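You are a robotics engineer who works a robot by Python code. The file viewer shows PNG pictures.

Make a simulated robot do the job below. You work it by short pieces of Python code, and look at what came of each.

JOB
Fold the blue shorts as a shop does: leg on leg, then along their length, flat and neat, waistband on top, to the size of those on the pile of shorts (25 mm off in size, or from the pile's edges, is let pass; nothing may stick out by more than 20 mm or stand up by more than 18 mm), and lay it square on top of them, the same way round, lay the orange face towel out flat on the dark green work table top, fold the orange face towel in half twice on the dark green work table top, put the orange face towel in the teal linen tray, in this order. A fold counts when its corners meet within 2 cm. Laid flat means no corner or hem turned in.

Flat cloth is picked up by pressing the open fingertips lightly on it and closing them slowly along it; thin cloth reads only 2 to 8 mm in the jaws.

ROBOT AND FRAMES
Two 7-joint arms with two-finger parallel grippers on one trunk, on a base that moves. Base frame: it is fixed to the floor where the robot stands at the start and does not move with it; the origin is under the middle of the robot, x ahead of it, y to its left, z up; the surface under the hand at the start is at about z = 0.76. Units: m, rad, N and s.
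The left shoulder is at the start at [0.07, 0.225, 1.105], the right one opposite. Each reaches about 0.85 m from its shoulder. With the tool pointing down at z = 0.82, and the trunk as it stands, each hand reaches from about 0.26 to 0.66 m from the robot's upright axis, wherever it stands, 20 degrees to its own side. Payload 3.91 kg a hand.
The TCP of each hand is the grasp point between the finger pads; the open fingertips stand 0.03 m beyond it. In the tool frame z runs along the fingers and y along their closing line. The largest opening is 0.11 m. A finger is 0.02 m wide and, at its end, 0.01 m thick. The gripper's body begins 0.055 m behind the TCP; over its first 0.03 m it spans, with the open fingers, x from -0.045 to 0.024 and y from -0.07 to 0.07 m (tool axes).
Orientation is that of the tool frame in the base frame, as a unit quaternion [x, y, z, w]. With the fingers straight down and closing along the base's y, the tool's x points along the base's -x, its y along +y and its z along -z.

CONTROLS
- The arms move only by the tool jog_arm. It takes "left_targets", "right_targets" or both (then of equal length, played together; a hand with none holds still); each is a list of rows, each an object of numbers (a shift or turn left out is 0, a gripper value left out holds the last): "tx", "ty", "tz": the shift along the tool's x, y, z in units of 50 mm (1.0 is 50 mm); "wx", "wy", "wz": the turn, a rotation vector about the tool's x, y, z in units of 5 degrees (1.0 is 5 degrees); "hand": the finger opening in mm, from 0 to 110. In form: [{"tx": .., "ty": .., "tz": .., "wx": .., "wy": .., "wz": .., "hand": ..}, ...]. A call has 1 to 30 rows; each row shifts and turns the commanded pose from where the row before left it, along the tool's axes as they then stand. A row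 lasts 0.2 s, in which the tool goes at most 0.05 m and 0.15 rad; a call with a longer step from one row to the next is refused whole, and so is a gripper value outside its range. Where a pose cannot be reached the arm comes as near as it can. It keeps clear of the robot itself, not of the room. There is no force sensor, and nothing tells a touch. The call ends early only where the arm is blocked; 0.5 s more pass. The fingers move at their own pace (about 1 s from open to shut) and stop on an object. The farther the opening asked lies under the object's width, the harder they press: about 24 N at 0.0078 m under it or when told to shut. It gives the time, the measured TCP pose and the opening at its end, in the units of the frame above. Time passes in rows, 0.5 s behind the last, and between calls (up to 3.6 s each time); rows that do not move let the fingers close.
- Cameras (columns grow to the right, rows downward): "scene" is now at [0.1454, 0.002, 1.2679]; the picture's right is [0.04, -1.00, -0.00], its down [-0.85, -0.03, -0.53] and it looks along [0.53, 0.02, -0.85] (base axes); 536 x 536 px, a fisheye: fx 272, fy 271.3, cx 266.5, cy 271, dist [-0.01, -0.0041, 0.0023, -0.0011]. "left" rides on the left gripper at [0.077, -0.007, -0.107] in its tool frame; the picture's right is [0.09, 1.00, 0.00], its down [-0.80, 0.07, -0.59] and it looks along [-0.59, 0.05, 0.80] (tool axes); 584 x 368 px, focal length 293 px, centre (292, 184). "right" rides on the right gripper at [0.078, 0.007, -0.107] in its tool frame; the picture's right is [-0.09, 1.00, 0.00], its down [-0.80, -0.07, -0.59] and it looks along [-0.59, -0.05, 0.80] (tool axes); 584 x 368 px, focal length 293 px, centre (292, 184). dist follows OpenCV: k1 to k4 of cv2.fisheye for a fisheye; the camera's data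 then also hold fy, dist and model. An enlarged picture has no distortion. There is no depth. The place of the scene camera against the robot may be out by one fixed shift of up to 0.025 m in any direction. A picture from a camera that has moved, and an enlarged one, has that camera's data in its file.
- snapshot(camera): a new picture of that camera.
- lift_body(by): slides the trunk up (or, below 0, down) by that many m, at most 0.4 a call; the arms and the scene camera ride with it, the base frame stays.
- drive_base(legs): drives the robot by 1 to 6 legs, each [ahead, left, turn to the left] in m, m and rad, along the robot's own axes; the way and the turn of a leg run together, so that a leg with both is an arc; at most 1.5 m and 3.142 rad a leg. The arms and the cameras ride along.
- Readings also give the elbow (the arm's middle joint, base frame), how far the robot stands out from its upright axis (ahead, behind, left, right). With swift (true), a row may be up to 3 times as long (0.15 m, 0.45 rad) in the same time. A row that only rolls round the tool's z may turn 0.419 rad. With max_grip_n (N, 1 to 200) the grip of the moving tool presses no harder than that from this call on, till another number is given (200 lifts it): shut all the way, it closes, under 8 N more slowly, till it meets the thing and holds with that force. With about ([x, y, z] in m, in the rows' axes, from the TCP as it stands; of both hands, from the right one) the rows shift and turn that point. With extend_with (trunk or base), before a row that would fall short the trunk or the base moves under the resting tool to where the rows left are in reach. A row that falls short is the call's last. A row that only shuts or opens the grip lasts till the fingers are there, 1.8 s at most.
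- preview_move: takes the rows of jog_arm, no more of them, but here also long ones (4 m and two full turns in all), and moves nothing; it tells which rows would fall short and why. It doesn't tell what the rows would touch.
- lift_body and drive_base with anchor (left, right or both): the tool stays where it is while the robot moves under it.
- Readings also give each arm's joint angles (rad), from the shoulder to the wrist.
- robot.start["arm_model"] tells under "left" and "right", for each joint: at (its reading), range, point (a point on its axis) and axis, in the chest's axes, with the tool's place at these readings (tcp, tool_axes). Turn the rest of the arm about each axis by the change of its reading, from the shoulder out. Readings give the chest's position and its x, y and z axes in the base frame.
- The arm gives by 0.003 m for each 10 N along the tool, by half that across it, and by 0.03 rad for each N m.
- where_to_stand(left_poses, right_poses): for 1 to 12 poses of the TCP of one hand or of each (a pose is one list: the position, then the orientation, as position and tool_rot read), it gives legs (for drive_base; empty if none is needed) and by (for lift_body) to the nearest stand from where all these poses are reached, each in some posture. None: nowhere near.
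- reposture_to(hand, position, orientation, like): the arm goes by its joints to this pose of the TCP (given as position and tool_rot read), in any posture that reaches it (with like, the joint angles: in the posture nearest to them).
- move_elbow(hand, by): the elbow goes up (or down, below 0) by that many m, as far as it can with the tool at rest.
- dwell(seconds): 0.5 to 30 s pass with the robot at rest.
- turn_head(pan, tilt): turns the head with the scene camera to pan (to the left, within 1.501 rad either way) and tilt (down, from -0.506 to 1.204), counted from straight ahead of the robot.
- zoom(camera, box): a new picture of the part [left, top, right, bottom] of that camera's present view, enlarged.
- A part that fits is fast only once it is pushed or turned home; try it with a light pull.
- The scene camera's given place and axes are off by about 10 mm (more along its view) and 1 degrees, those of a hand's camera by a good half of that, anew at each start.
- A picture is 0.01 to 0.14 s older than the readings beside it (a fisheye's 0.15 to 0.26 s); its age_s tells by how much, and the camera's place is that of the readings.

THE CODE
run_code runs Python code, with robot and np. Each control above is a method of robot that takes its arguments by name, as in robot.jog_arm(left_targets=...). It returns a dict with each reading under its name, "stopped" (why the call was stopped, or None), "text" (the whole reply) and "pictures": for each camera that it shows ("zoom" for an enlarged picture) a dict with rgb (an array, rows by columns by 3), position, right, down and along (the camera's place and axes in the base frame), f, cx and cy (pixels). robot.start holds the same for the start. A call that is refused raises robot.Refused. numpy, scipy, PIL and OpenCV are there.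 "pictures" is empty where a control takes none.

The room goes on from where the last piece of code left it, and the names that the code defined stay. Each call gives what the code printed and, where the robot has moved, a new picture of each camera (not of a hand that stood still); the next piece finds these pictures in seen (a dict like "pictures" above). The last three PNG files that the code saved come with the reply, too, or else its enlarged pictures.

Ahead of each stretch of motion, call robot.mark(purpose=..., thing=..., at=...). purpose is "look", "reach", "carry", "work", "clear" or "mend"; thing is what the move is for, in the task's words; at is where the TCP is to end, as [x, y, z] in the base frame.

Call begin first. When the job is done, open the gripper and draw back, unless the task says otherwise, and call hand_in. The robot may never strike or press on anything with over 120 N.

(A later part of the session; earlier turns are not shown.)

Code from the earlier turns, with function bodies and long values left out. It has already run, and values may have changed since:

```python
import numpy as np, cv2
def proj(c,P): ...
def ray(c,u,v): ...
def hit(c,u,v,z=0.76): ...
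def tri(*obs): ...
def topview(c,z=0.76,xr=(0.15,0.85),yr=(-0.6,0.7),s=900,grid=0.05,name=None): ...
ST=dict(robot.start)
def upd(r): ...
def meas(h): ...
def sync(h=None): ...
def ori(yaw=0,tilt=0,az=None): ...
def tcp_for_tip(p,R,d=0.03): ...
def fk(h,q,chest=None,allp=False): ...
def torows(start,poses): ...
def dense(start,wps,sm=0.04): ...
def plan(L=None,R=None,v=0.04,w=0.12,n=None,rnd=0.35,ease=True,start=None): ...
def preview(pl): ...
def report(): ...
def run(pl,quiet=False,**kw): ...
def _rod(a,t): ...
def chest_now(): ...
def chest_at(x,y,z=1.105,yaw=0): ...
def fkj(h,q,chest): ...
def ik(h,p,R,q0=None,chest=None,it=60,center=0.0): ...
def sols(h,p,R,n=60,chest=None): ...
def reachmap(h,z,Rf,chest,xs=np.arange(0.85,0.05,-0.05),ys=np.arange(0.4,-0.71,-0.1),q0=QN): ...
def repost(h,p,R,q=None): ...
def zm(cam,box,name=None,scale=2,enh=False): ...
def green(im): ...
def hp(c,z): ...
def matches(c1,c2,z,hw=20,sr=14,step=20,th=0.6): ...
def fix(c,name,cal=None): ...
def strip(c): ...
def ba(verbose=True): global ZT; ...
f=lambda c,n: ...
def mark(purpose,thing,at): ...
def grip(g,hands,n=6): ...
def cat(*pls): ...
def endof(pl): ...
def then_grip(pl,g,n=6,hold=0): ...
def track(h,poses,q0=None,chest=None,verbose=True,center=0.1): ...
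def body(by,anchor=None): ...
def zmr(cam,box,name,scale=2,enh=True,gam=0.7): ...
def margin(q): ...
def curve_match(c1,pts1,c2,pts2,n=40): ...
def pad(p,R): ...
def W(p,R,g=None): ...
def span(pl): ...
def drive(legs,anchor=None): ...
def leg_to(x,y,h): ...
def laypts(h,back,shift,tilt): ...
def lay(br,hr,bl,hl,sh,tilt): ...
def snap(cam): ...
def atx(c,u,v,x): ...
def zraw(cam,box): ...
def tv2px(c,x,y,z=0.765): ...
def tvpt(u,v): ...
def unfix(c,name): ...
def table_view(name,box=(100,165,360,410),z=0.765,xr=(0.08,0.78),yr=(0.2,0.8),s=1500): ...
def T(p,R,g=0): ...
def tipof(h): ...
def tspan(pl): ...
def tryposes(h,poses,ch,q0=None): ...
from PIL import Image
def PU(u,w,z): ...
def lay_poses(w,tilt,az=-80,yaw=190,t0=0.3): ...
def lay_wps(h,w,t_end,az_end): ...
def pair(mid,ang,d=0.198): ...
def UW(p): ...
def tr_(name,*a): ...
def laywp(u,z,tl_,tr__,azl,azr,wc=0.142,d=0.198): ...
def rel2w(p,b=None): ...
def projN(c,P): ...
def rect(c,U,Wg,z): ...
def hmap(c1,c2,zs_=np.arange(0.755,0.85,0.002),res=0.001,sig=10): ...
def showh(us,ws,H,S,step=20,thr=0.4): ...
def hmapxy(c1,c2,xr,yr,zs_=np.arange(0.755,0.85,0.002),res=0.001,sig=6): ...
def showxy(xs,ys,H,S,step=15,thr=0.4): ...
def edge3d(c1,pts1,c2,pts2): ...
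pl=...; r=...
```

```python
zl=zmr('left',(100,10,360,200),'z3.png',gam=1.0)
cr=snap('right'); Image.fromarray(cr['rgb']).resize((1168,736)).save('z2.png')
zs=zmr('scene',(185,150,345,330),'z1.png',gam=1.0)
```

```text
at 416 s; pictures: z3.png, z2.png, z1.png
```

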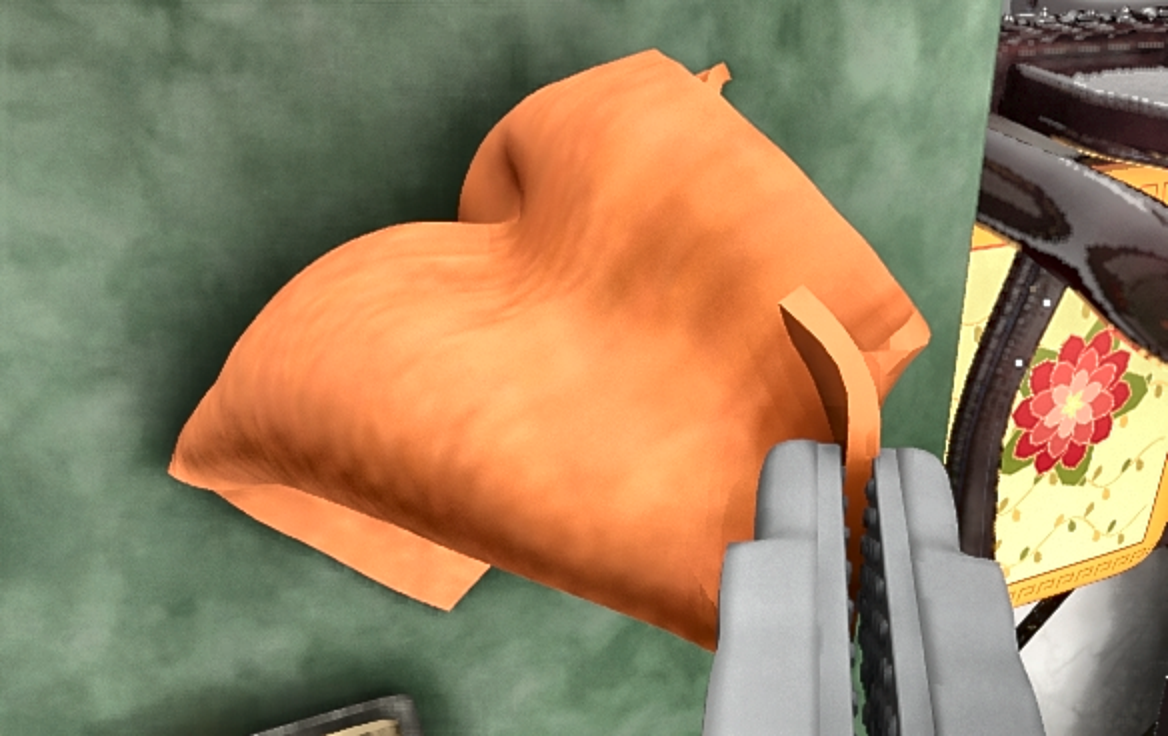

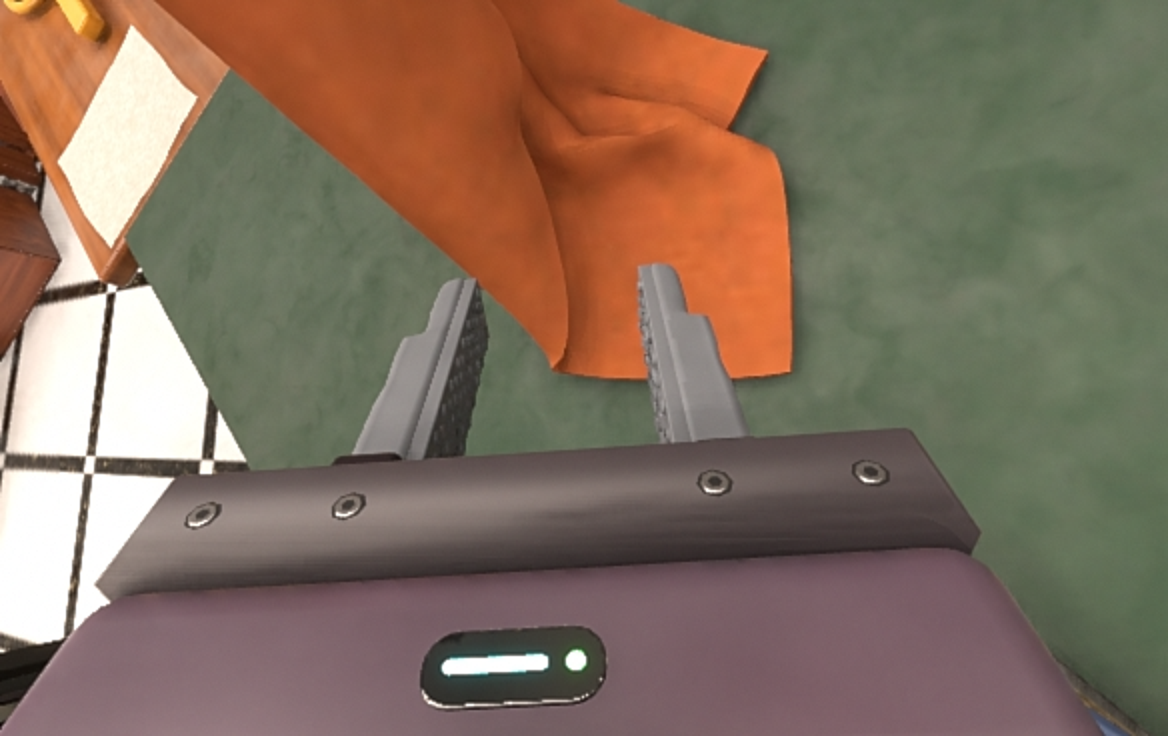

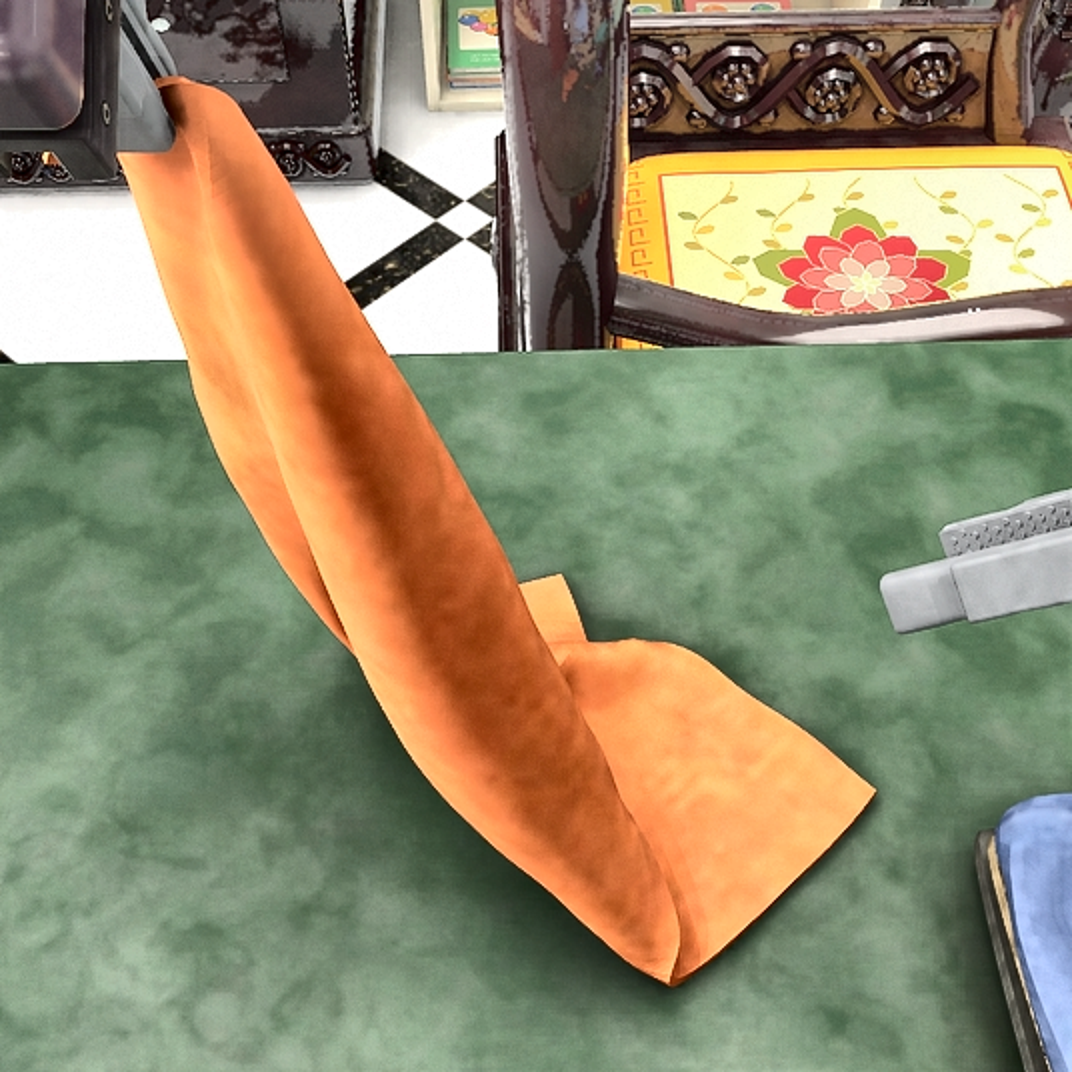

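```python
Pa=tr_('Pa',(zs,876,790),(cr,396,186),(zl,450,611))
Pb=tr_('Pb',(zs,562,574),(cr,384,25))
Pc=tr_('Pc',(zs,672,986),(cr,277,185.5),(zl,168,472))
tl=tipof('left'); print(tl)
for P_ in (Pa,Pb,Pc): print(np.linalg.norm(P_-tl), proj(zl,P_))
print(np.linalg.norm(Pa-Pb),np.linalg.norm(Pa-Pc))
# rays of the tab and of the kink in the left view
for (u,v) in [(727,66),(655,50),(930,338)]:
    print((u,v),[ (hit(zl,u,v,z).round(3).tolist(), np.round(proj(zs,hit(zl,u,v,z))).tolist()) for z in (0.77,0.85,0.95,1.05,1.1)])
zr=zmr('right',(180,0,420,200),'z2.png',gam=1.0)
zr1=zmr('right',(60,0,300,150),'z3.png',gam=1.0)
```

```text
Pa [0.503 0.106 0.761] uwz [-0.039 -0.041  0.761] [0.0009 0.0018 0.0024]
Pb [0.628 0.265 0.764] uwz [-0.173 -0.191  0.764] [0.0008 0.0008]
Pc [0.392 0.207 0.772] uwz [-0.158  0.051  0.772] [0.0022 0.0016 0.0024]
[0.47011791 0.37216523 1.1495721 ]
0.4723580711597008 [445.29291529 612.3452186 ]
0.4303748419346648 [680.01245879 293.22088083]
0.4198867212166574 [161.99035588 474.44706185]
0.20185336261752 0.15044769855335108
(727, 66) [([0.643, 0.365, 0.77], [376.0, 537.0]), ([0.602, 0.378, 0.85], [323.0, 494.0]), ([0.55, 0.395, 0.95], [233.0, 422.0]), ([0.498, 0.412, 1.05], [103.0, 318.0]), ([0.472, 0.42, 1.1], [12.0, 246.0])]
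(655, 50) [([0.609, 0.37, 0.77], [360.0, 586.0]), ([0.573, 0.383, 0.85], [306.0, 540.0]), ([0.528, 0.398, 0.95], [216.0, 462.0]), ([0.483, 0.414, 1.05], [86.0, 350.0]), ([0.461, 0.422, 1.1], [-4.0, 272.0])]
(930, 338) [([0.78, 0.232, 0.77], [628.0, 364.0]), ([0.717, 0.267, 0.85], [566.0, 333.0]), ([0.638, 0.31, 0.95], [461.0, 281.0]), ([0.558, 0.353, 1.05], [304.0, 204.0]), ([0.519, 0.375, 1.1], [192.0, 150.0])]
at 416 s; pictures: z2.png, z3.png
```

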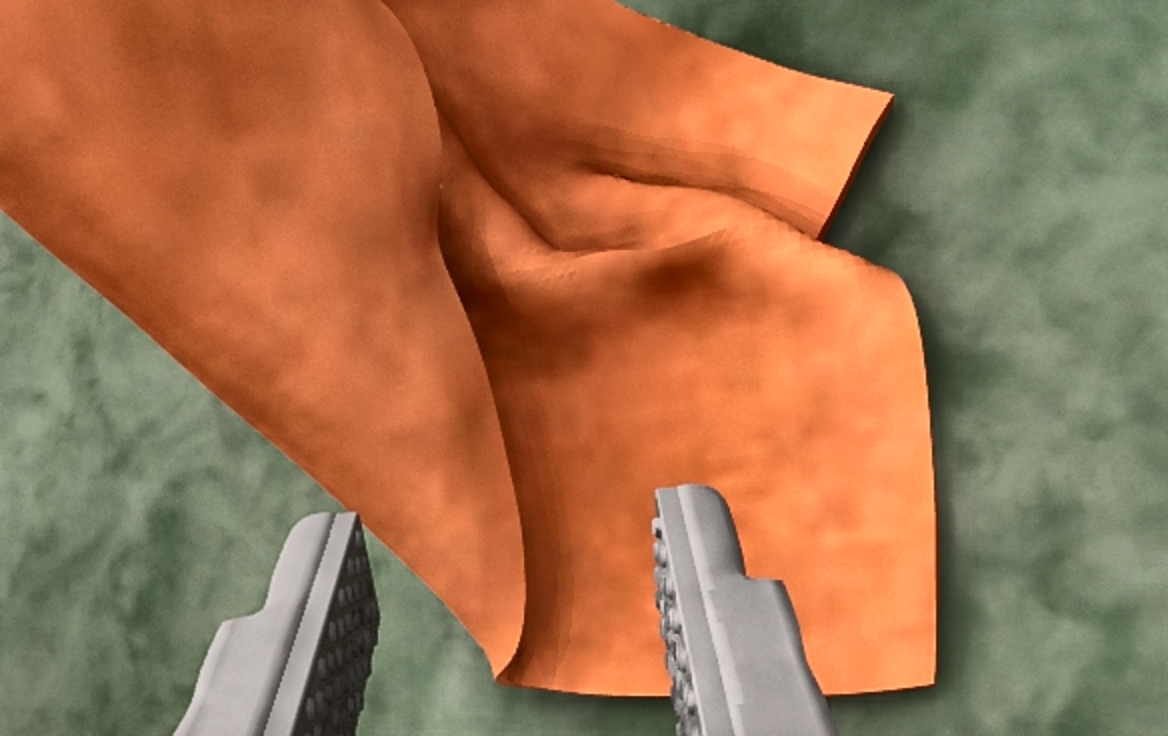

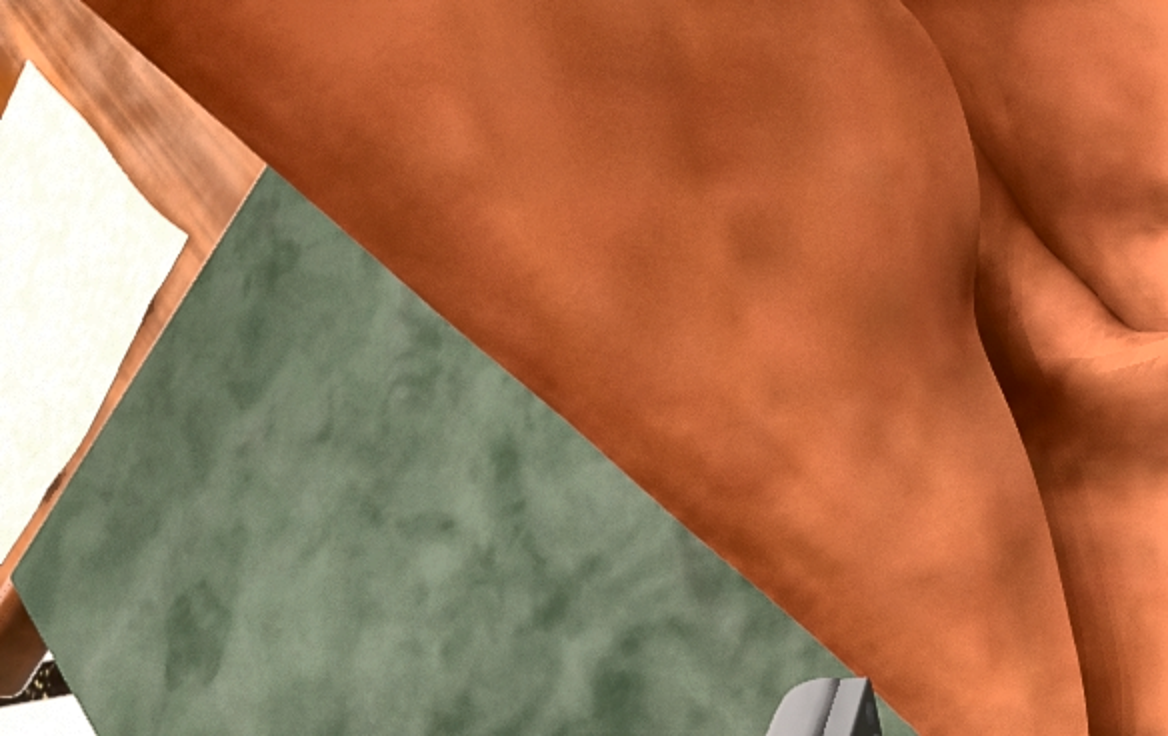

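```python
print([hit(zr,u,v,0.763).round(3) for u,v in [(892,96),(860,155),(822,236),(800,75),(700,40),(620,3)]])
print([hit(zs,u,v,0.763).round(3) for u,v in [(562,574),(574,605),(585,638),(520,583)]])
print('ridge',[ (hit(zr,u,v,0.78).round(3), hit(zs,a_,b_,0.78).round(3)) for (u,v),(a_,b_) in [((905,280),(690,650)),((820,240),(635,640))]])
for yaw,tilt,az in [(135,20,-45),(135,30,-45),(150,20,-30),(150,28,-30),(165,20,-15),(180,15,0),(180,22,0)]:
    Rr=ori(yaw,tilt,az)
    b=tryposes('right',[T([0.59,0.27,0.84],Rr),T([0.608,0.281,0.76],Rr)],chest_at(-0.022,0.246,1.218,0),q0=ST['right_joint angles'])
    print(yaw,tilt,az,np.round(b[0],3),b[1])
```

```text
[array([0.628, 0.265, 0.763]), array([0.607, 0.258, 0.763]), array([0.579, 0.247, 0.763]), array([0.615, 0.299, 0.763]), array([0.604, 0.342, 0.763]), array([0.597, 0.383, 0.763])]
[array([0.627, 0.264, 0.763]), array([0.607, 0.257, 0.763]), array([0.586, 0.25 , 0.763]), array([0.62 , 0.286, 0.763])]
ridge [(array([0.581, 0.205, 0.78 ]), array([0.568, 0.197, 0.78 ])), (array([0.574, 0.237, 0.78 ]), array([0.573, 0.225, 0.78 ]))]
135 20 -45 [ 0.   -0.06] [1.0, -0.3, -0.8, 0.4, -0.6, -1.2, -1.1]
135 30 -45 [ 0.   -0.08] [1.0, -0.3, -1.0, 0.4, -0.5, -1.3, -1.0]
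150 20 -30 [ 0.   -0.08] [1.1, -0.3, -1.1, 0.4, -1.0, -0.9, -0.8]
150 28 -30 [ 0.   -0.09] [1.2, -0.3, -1.5, 0.4, -1.0, -0.7, -0.5]
165 20 -15 [ 0.   -0.18] [1.2, -0.2, -1.7, 0.5, -1.1, -0.4, -0.6]
180 15 0 [ 0.  -0.2] [1.3, -0.2, -1.7, 0.5, -1.1, -0.3, -0.9]
180 22 0 [ 0.   -0.33] [1.3, -0.1, -1.7, 0.8, -1.0, -0.4, -0.8]
at 416 s; pictures: none, as the robot has not moved
```

```python
RR=ori(155,22,-25)
pl=plan(L=[T([0.465,0.41,1.115],ori(260,25,0),0),T([0.46,0.455,1.075],ori(245,18,0),0)],
        R=[T([0.565,0.185,0.89],ori(185,28,20),46),T([0.597,0.277,0.797],RR,46)],v=0.03,w=0.13)
r=preview(pl)
if 'every row' in r['text']:
    mark('reach','orange face towel',[0.599,0.279,0.792])
    run(pl)
    zr=zmr('right',(150,20,430,220),'z2.png',gam=1.0)
    zs=zmr('scene',(150,150,350,350),'z1.png',gam=1.0)
else: print(r['text'])
```

```text
13 rows: every row is in reach
left [0.4512 0.4572 1.104 ] err [0.5 2.2 0.5] rot err 0.3 open 0.0026 q [ 2.54  0.81 -2.23  2.1  -1.21  0.29  0.75]
right [0.5871 0.2839 0.8258] err [0.3 2.2 1. ] rot err 0.4 open 0.046 q [ 1.41 -0.21 -1.89  0.73 -1.2  -0.29 -0.16]
t 420.1 base [-0.0221, 0.2459, 0.003] chest [-0.0154, 0.2469, 1.2156]
at 420 s; pictures: scene, right, left, z2.png, z1.png
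```

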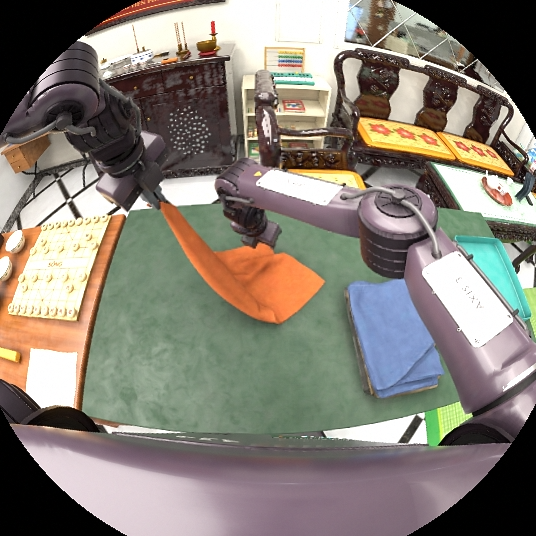

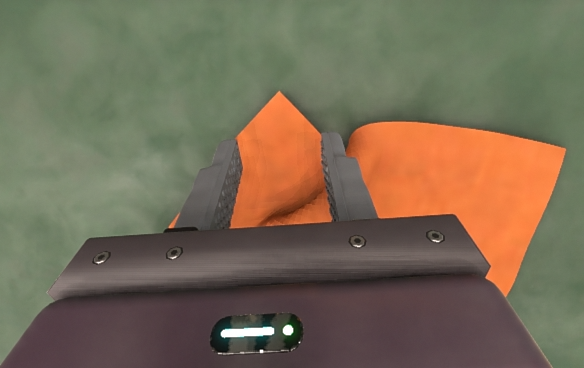

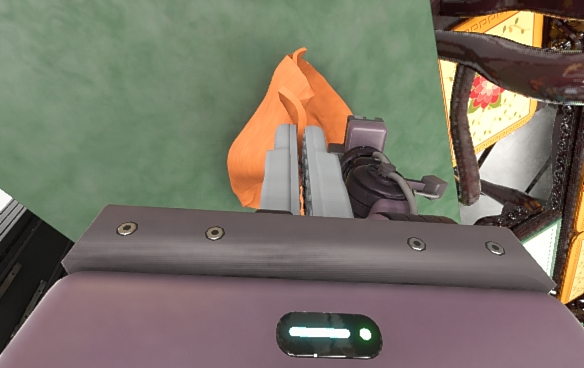

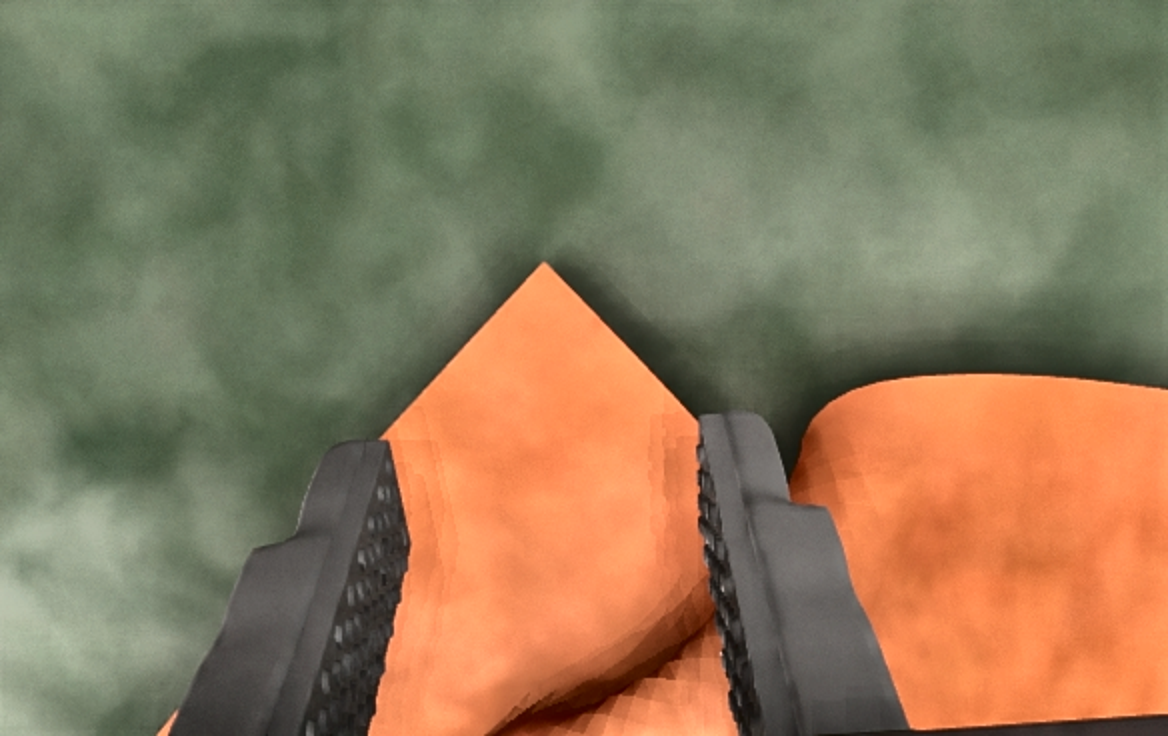

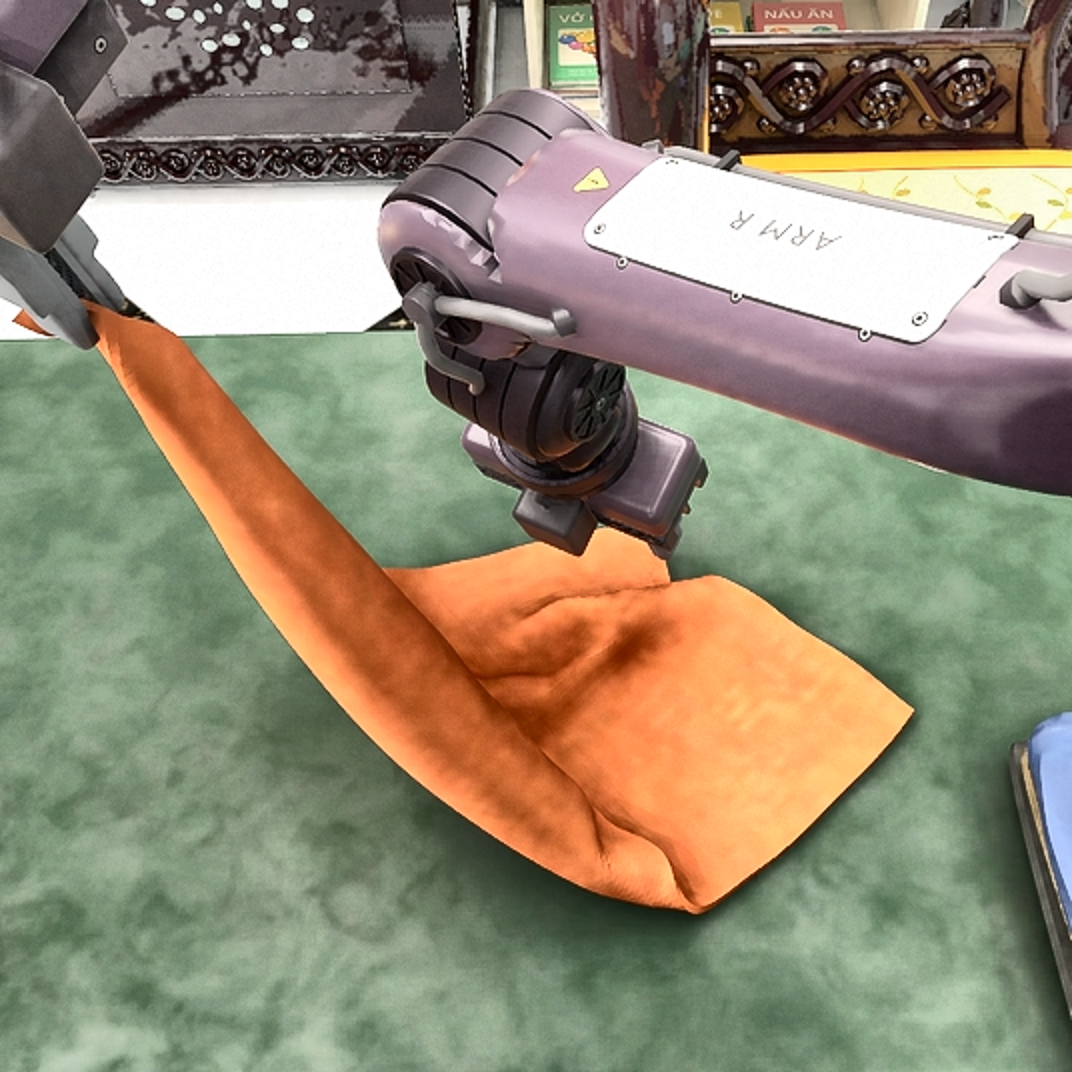

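```python
c4=hit(zr,544,262,0.763); print(c4, hit(zr,385,435,0.763), hit(zr,695,420,0.763))
e=np.array([np.cos(np.radians(155)),np.sin(np.radians(155)),0])
p4=c4+0.021*e; p4[2]=0.7635; p4[1]-=0.002
pl=plan(R=[T(p4,RR,46)],v=0.011)
pl=then_grip(pl,0,n=8,hold=2)
r=preview(pl)
if 'every row' in r['text']:
    run(pl,max_grip_n=15)
    zr=zmr('right',(150,40,430,240),'z2.png',gam=1.0)
else: print(r['text'])
```

```text
[0.62638266 0.26359939 0.763     ] [0.61428905 0.30473309 0.763     ] [0.58849521 0.2532318  0.763     ]
15 rows: every row is in reach
left [0.4509 0.4575 1.1041] err [0.2 2.5 0.6] rot err 0.5 open 0.0026 q [ 2.54  0.81 -2.23  2.1  -1.21  0.29  0.75]
right [0.5974 0.2796 0.7945] err [0.2 4.4 3.2] rot err 0.6 open 0.0058 q [ 1.33 -0.26 -1.93  0.57 -1.12 -0.26 -0.25]
t 425.6 base [-0.022, 0.2459, 0.003] chest [-0.0165, 0.247, 1.2154]
at 426 s; pictures: scene, right, z2.png
```

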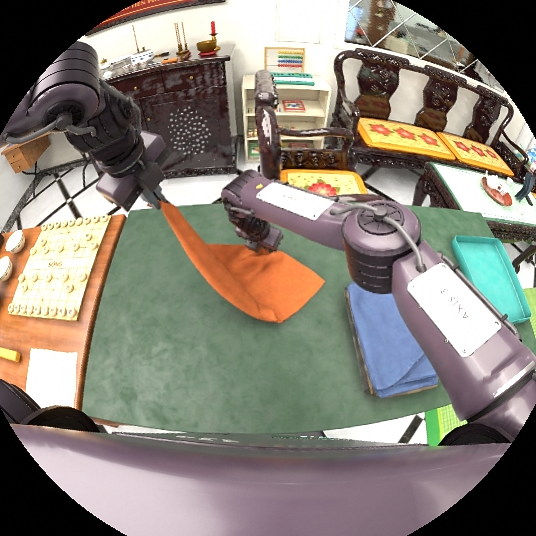

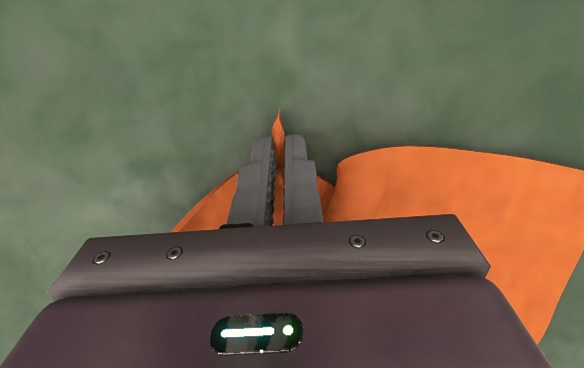

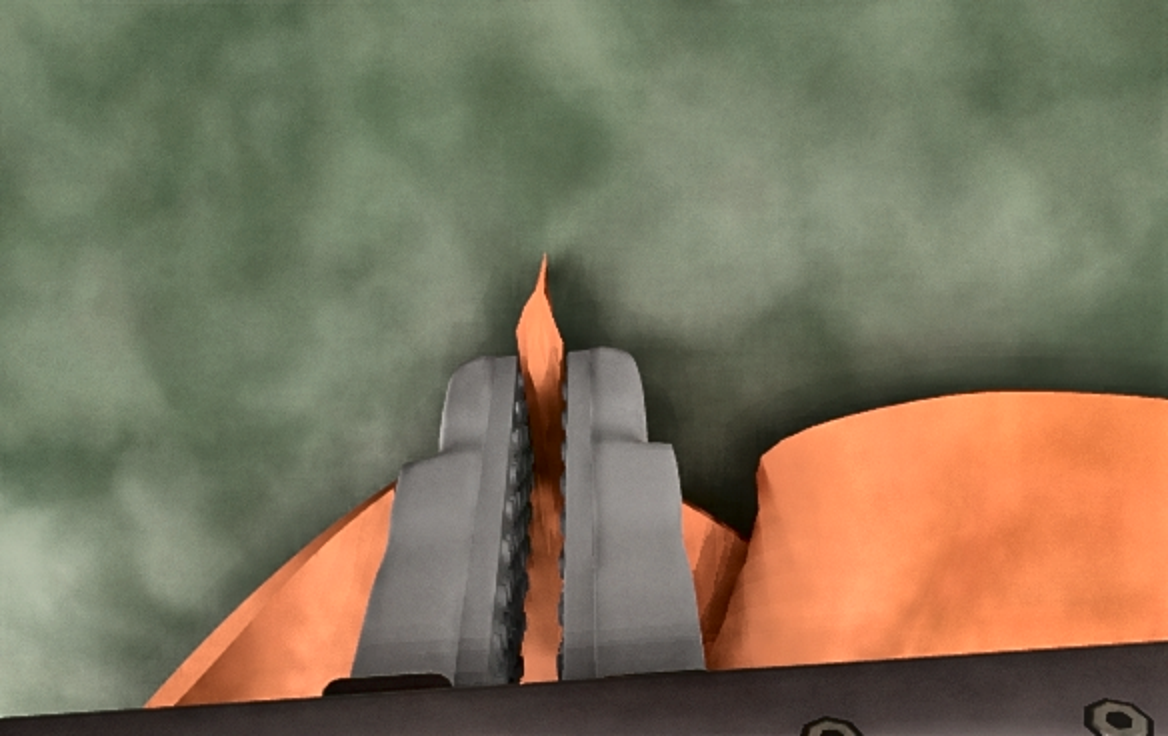

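```python
pl=plan(L=[T([0.465,0.49,1.08],ori(230,18,-20)),T([0.47,0.56,1.10],ori(205,22,-50)),T([0.47,0.61,1.115],ori(190,28,-65))],
        R=[T([0.595,0.265,0.86],ori(153,22,-20)),T([0.54,0.225,1.01],ori(148,20,5)),T([0.48,0.19,1.115],ori(143,22,35))],v=0.035,w=0.12)
r=preview(pl)
if 'every row' in r['text']:
    mark('work','orange face towel',[0.47,0.4,1.14])
    run(pl)
    c=snap('scene'); Image.fromarray(c['rgb']).resize((1072,1072)).save('s.png')
else: print(r['text'])
```

```text
13 rows: every row is in reach
left [0.465  0.624  1.1418] err [1.  1.2 0.3] rot err 0.3 open 0.0026 q [ 2.64  1.21 -2.38  1.6  -1.41  0.69 -1.  ]
right [0.4693 0.1831 1.1446] err [-1.5 -0.5  1.8] rot err 0.4 open 0.0055 q [ 2.23  0.61 -1.78  1.91 -1.25  0.31  0.45]
t 429.3 base [-0.022, 0.2459, 0.003] chest [-0.0169, 0.248, 1.2152]
at 430 s; pictures: scene, right, left, s.png
```

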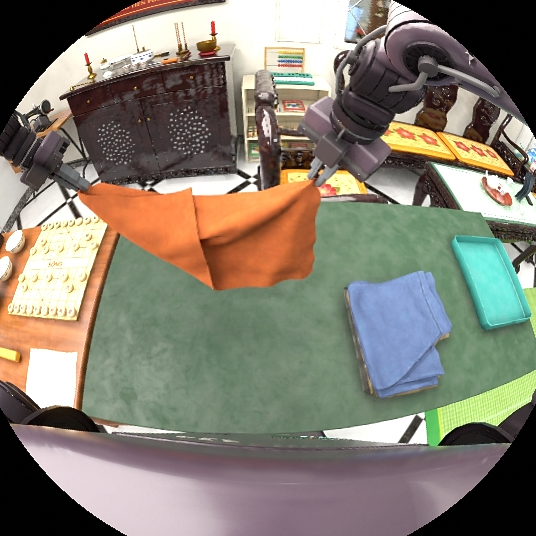

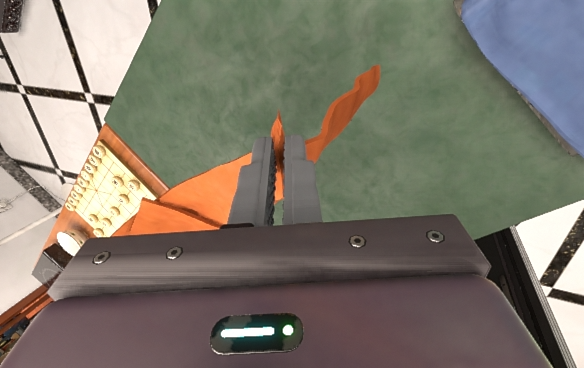

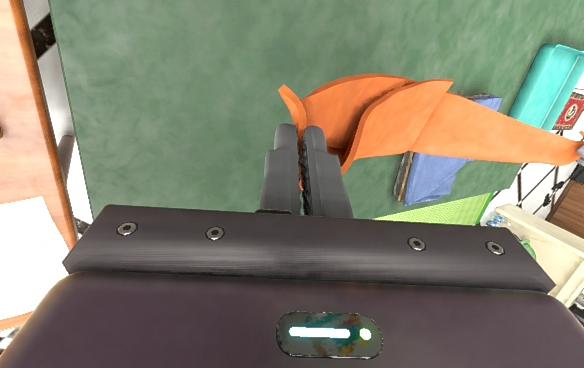

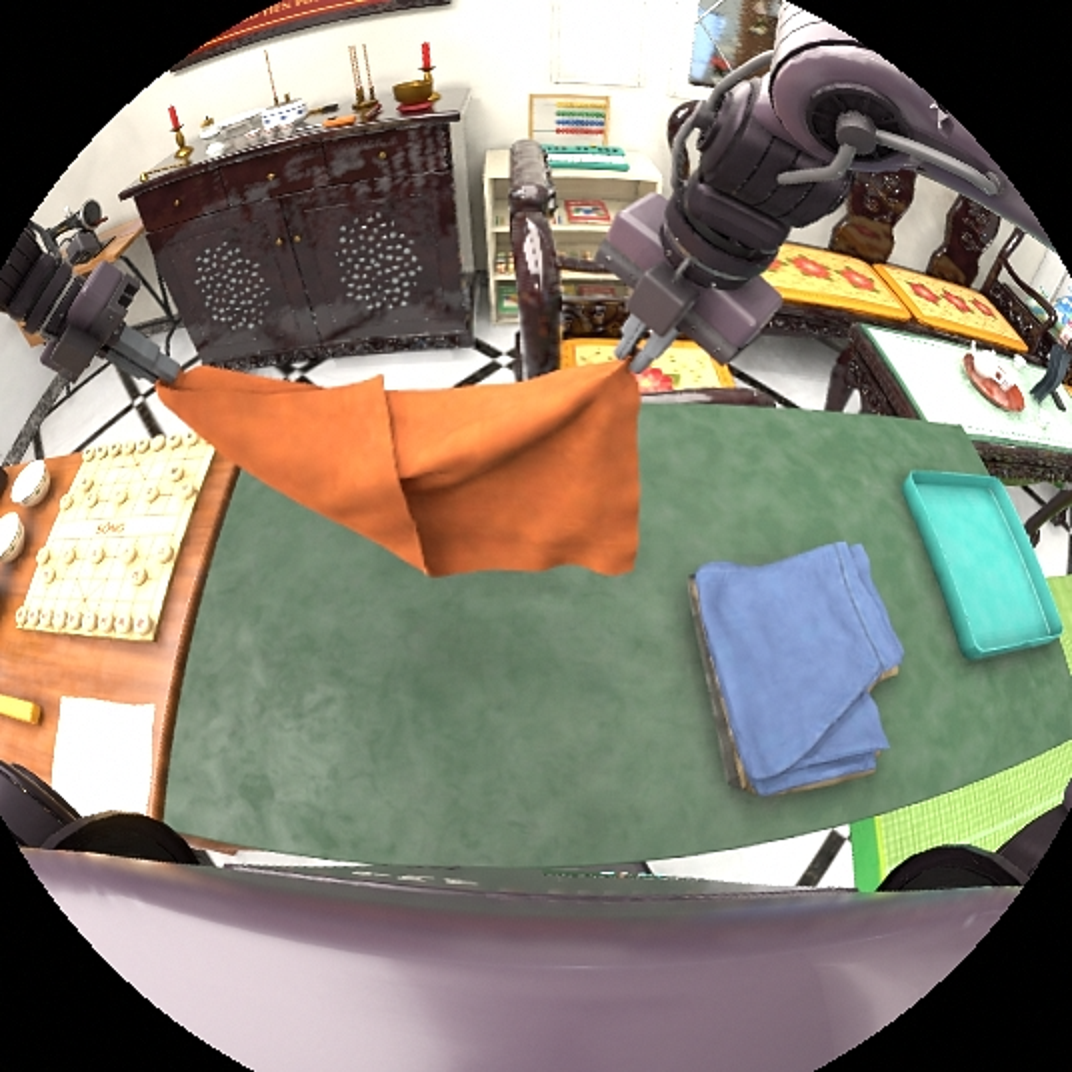

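```python
zs=zmr('scene',(70,130,330,330),'z1.png',gam=1.0)
zl=zmr('left',(260,50,584,210),'z3.png',gam=1.0)
```

```text
at 433 s; pictures: z1.png, z3.png
```

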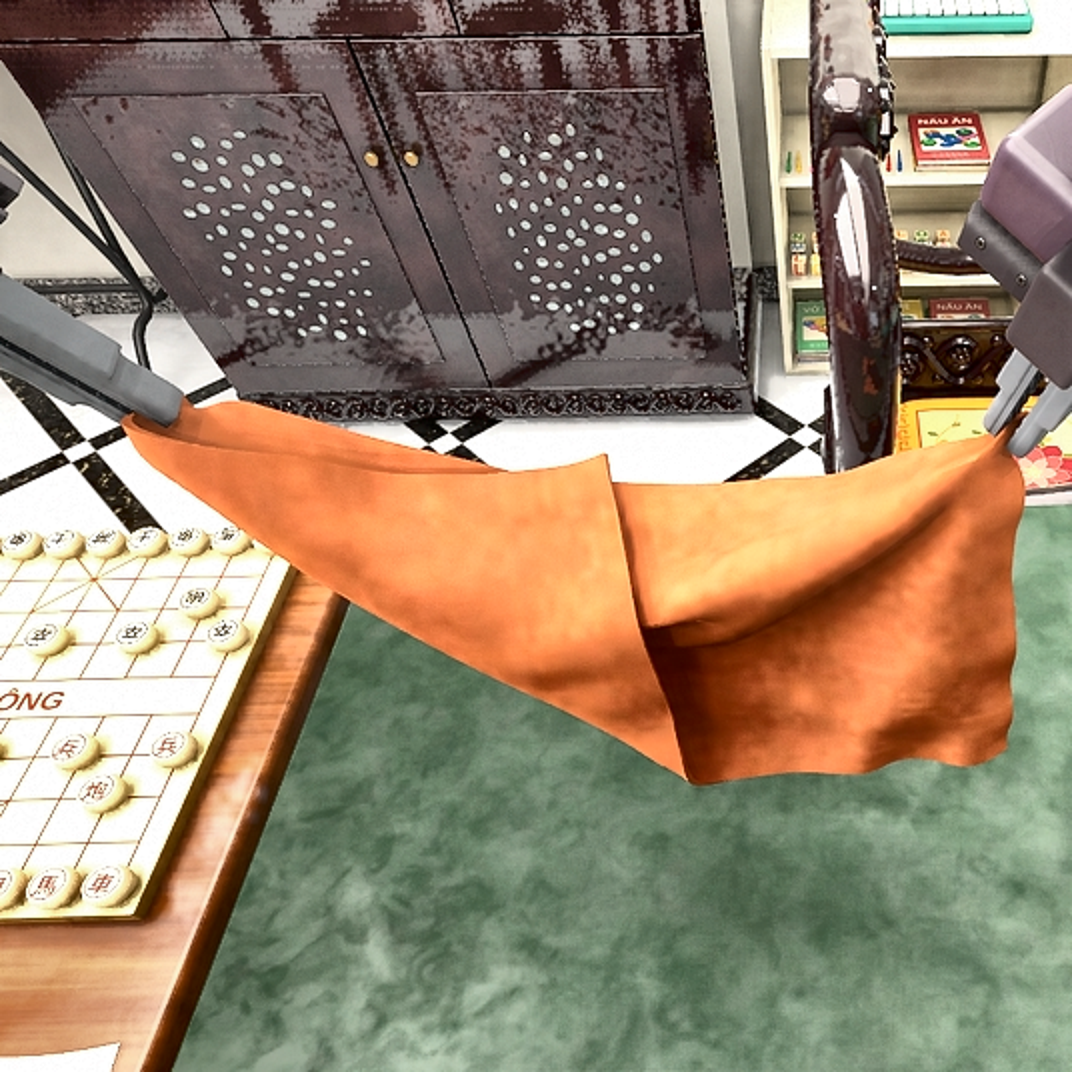

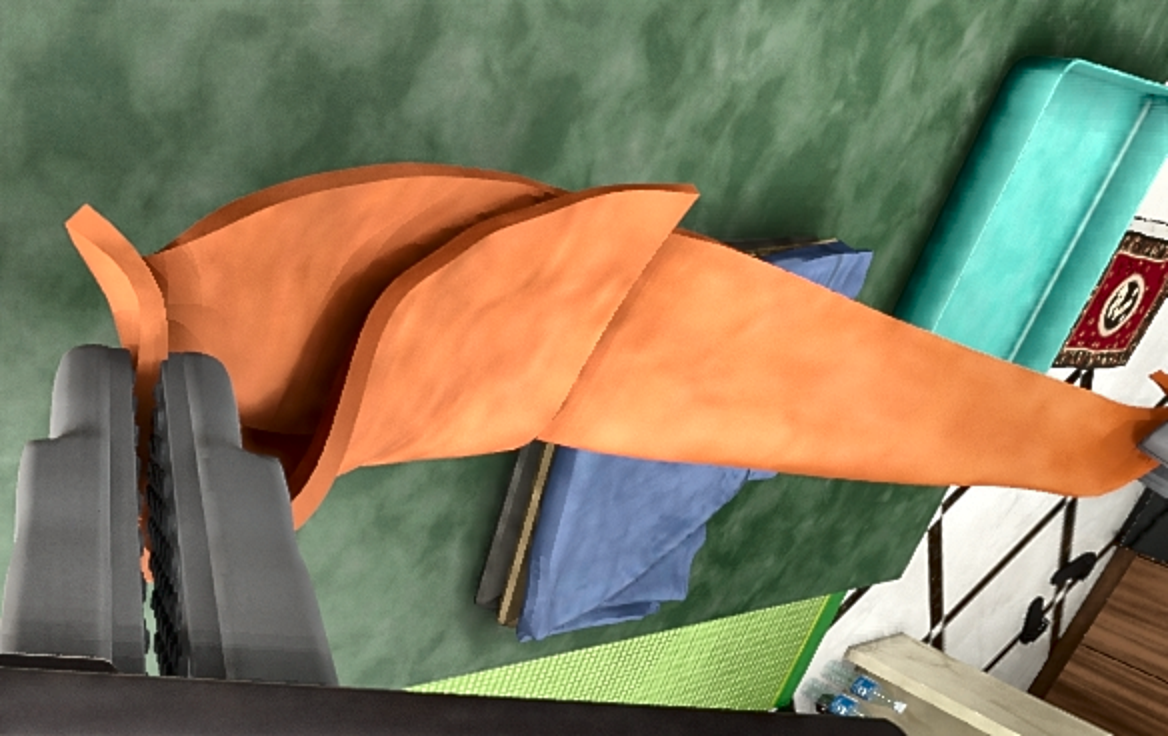

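```python
tr_('C2',(zs,606,455),(zl,697,188))
tr_('C1',(zs,606,455),(zl,697,188))
print(tipof('left'),tipof('right'))
E=edge3d(zl,[(165,250),(230,200),(310,172),(400,162),(480,170),(550,187),(700,235),(800,275),(900,318),(1000,360),(1080,392),(1135,407)],zs,[(185,405),(225,401),(270,410),(350,430),(430,450),(500,469),(560,478),(620,483),(720,484),(830,474),(900,455),(985,436)])
print(np.linalg.norm(np.diff(E,axis=0),axis=1).sum(), np.linalg.norm(E[0]-E[-1]))
```

```text
C2 [0.52  0.413 1.057] uwz [-0.338 -0.111  1.057] [0.0011 0.0011]
C1 [0.52  0.413 1.057] uwz [-0.338 -0.111  1.057] [0.0011 0.0011]
[0.47088443 0.61129302 1.11526877] [0.47857626 0.18957281 1.11681414]
(165, 250) [0.4931 0.6054 1.1044] [0. 0.]
(230, 200) [0.5011 0.5899 1.0964] [0. 0.]
(310, 172) [0.507  0.564  1.0829] [0. 0.]
(400, 162) [0.5115 0.529  1.0679] [0.0001 0.0001]
(480, 170) [0.5132 0.4895 1.0533] [0.0001 0.0001]
(550, 187) [0.5128 0.4543 1.0458] [0. 0.]
(700, 235) [0.5089 0.3829 1.0458] [0.0001 0.0001]
(800, 275) [0.5034 0.3357 1.0533] [0.0001 0.0001]
(900, 318) [0.497  0.289  1.0658] [0.0001 0.0001]
(1000, 360) [0.4907 0.2501 1.084 ] [0.0001 0.0001]
(1080, 392) [0.4859 0.2174 1.0989] [0. 0.]
(1135, 407) [0.4839 0.2001 1.1084] [0.0019 0.0019]
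0.43334750146043305 0.4054241359366756
at 433 s; pictures: none, as the robot has not moved
```

```python
pl=plan(L=[T([0.47,0.615,1.12],ori(188,30,-68))],R=[T([0.475,0.165,1.12],ori(143,24,45))],v=0.012)
pl2=plan(L=[T([0.515,0.615,1.135],ori(188,30,-62))],R=[T([0.52,0.165,1.135],ori(143,26,38))],v=0.048,ease=False,start=endof(pl))
pl=cat(pl,pl2)
r=preview(pl)
if 'every row' in r['text']:
    mark('work','orange face towel',[0.51,0.39,1.16])
    run(pl)
    c=snap('scene'); Image.fromarray(c['rgb']).resize((1072,1072)).save('s.png')
else: print(r['text'])
```

```text
5 rows: every row is in reach
left [0.5092 0.6273 1.1595] err [ 1.2 -0.9 -1.5] rot err 0.3 open 0.0026 q [ 2.54  1.08 -2.35  1.42 -1.34  0.77 -1.06]
right [0.51   0.1564 1.1607] err [ 0.4 -0.5 -1.3] rot err 0.2 open 0.0055 q [ 2.23  0.68 -1.8   1.81 -1.21  0.31  0.31]
t 435.0 base [-0.022, 0.2459, 0.003] chest [-0.0154, 0.2469, 1.2152]
at 436 s; pictures: scene, right, left, s.png
```

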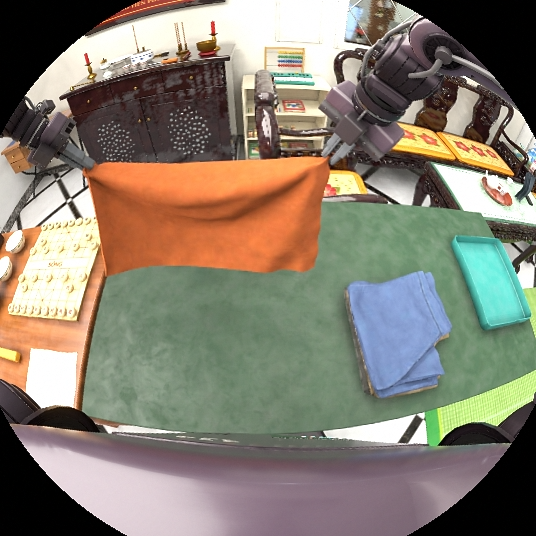

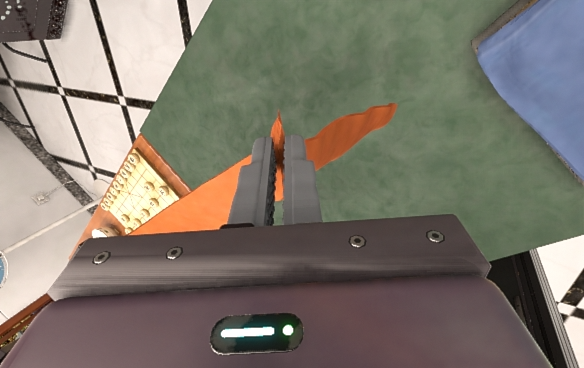

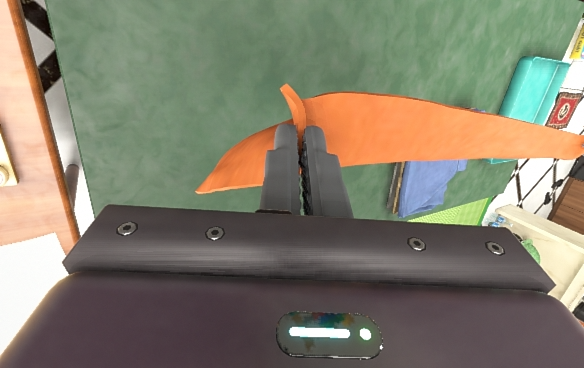

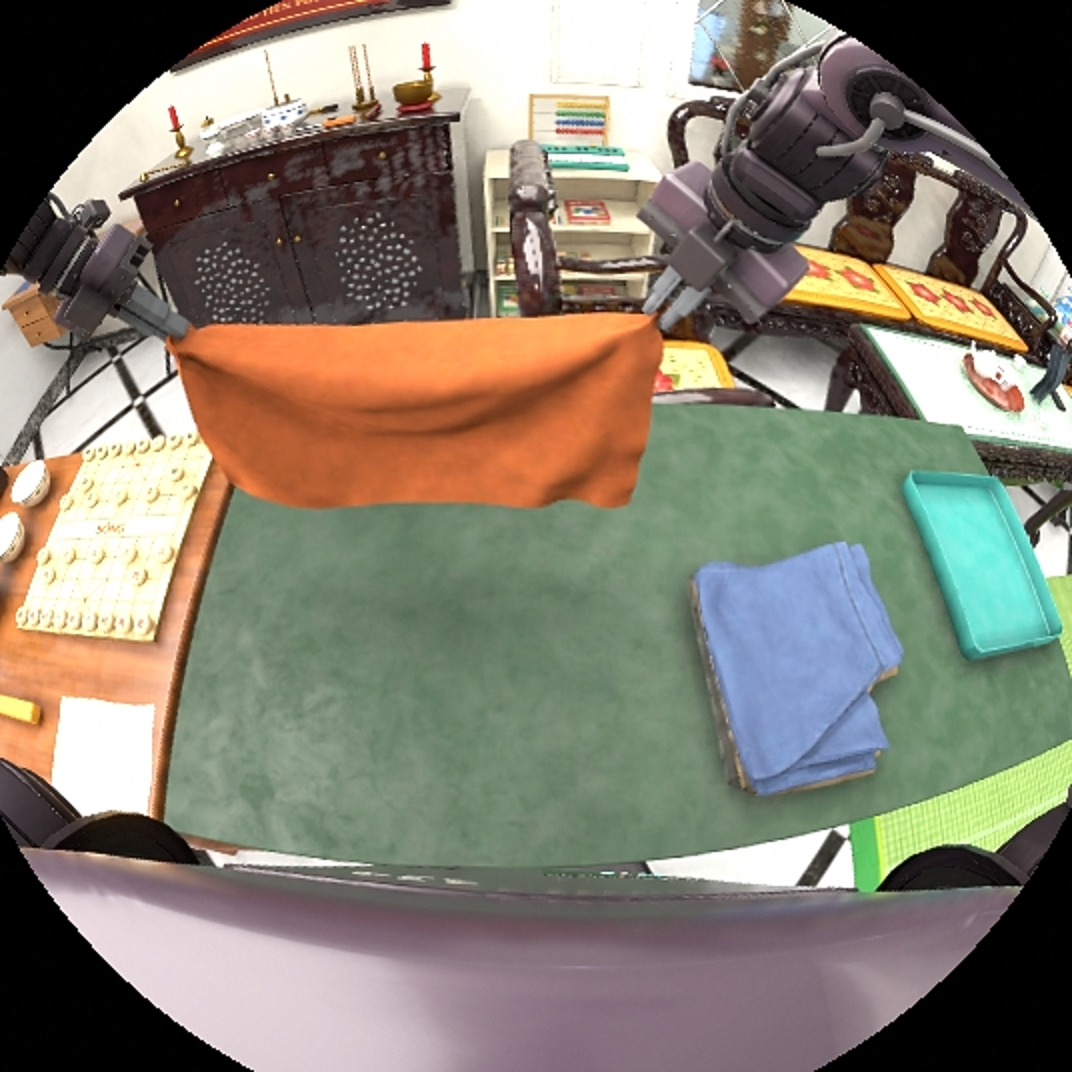

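```python
zs=zmr('scene',(70,130,340,300),'z1.png',gam=1.0)
cl=snap('left'); cr=snap('right')
print('sym', hit(c,315,253,0.86), hit(c,110,240,0.86))
eyT=np.array([-np.sin(np.radians(4.3)),np.cos(np.radians(4.3)),0]); exT=np.array([np.cos(np.radians(4.3)),np.sin(np.radians(4.3)),0])
def tw(x,z,tl,tr_l,yc=0.41,d=0.452,azl=-70,azr=45,yl=186,yr=142):
    m=np.array([x,yc+(x-0.37)*0.075,z])
    return T(m+eyT*d/2,ori(yl,tl,azl)),T(m-eyT*d/2,ori(yr,tr_l,azr))
A_=[tw(0.2,1.06,30,24,azl=-90,azr=80),tw(0.24,1.015,30,22,azl=-85,azr=70),tw(0.37,0.885,30,12,azl=-75,azr=20)]
B_=[tw(0.37,0.885,30,12,azl=-75,azr=20),tw(0.49,0.768,35,10,azl=-85,azr=-40)]
for (x,y) in [(-0.2,0.35),(-0.2,0.38),(-0.22,0.38)]:
    ch=chest_at(x,y,1.215,0)
    print((x,y),tryposes('left',[a[0] for a in A_],ch,q0=ST['left_joint angles']),tryposes('right',[a[1] for a in A_],ch,q0=ST['right_joint angles']))
ch=chest_at(-0.06,0.41,1.215,0)
print(tryposes('left',[a[0] for a in B_],ch,q0=ST['left_joint angles']),tryposes('right',[a[1] for a in B_],ch,q0=ST['right_joint angles']))
```

```text
sym [0.51960142 0.15222729 0.86      ] [0.54516888 0.71340543 0.86      ]
(-0.2, 0.35) ((np.float64(0.0), -0.02), [1.6, 1.1, -1.8, 1.4, -1.0, 0.5, -1.0]) ((np.float64(0.0), -0.18), [1.7, 0.6, -1.9, 1.5, -1.1, 0.0, -0.0])
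(-0.2, 0.38) ((np.float64(0.0), -0.04), [1.5, 1.0, -1.8, 1.5, -1.0, 0.4, -0.9]) ((np.float64(0.0), -0.13), [1.7, 0.7, -1.9, 1.5, -1.1, 0.0, -0.1])
(-0.22, 0.38) ((np.float64(0.0), -0.06), [1.6, 1.0, -1.8, 1.4, -1.0, 0.4, -1.0]) ((np.float64(0.0), -0.14), [1.7, 0.6, -1.9, 1.4, -1.1, 0.1, -0.1])
((np.float64(0.0), -0.43), [1.2, 0.9, -1.7, 1.3, -0.9, 0.5, -1.1]) ((np.float64(0.0), -0.29), [1.4, 0.5, -1.9, 1.3, -1.1, -0.2, -0.1])
at 440 s; pictures: z1.png
```

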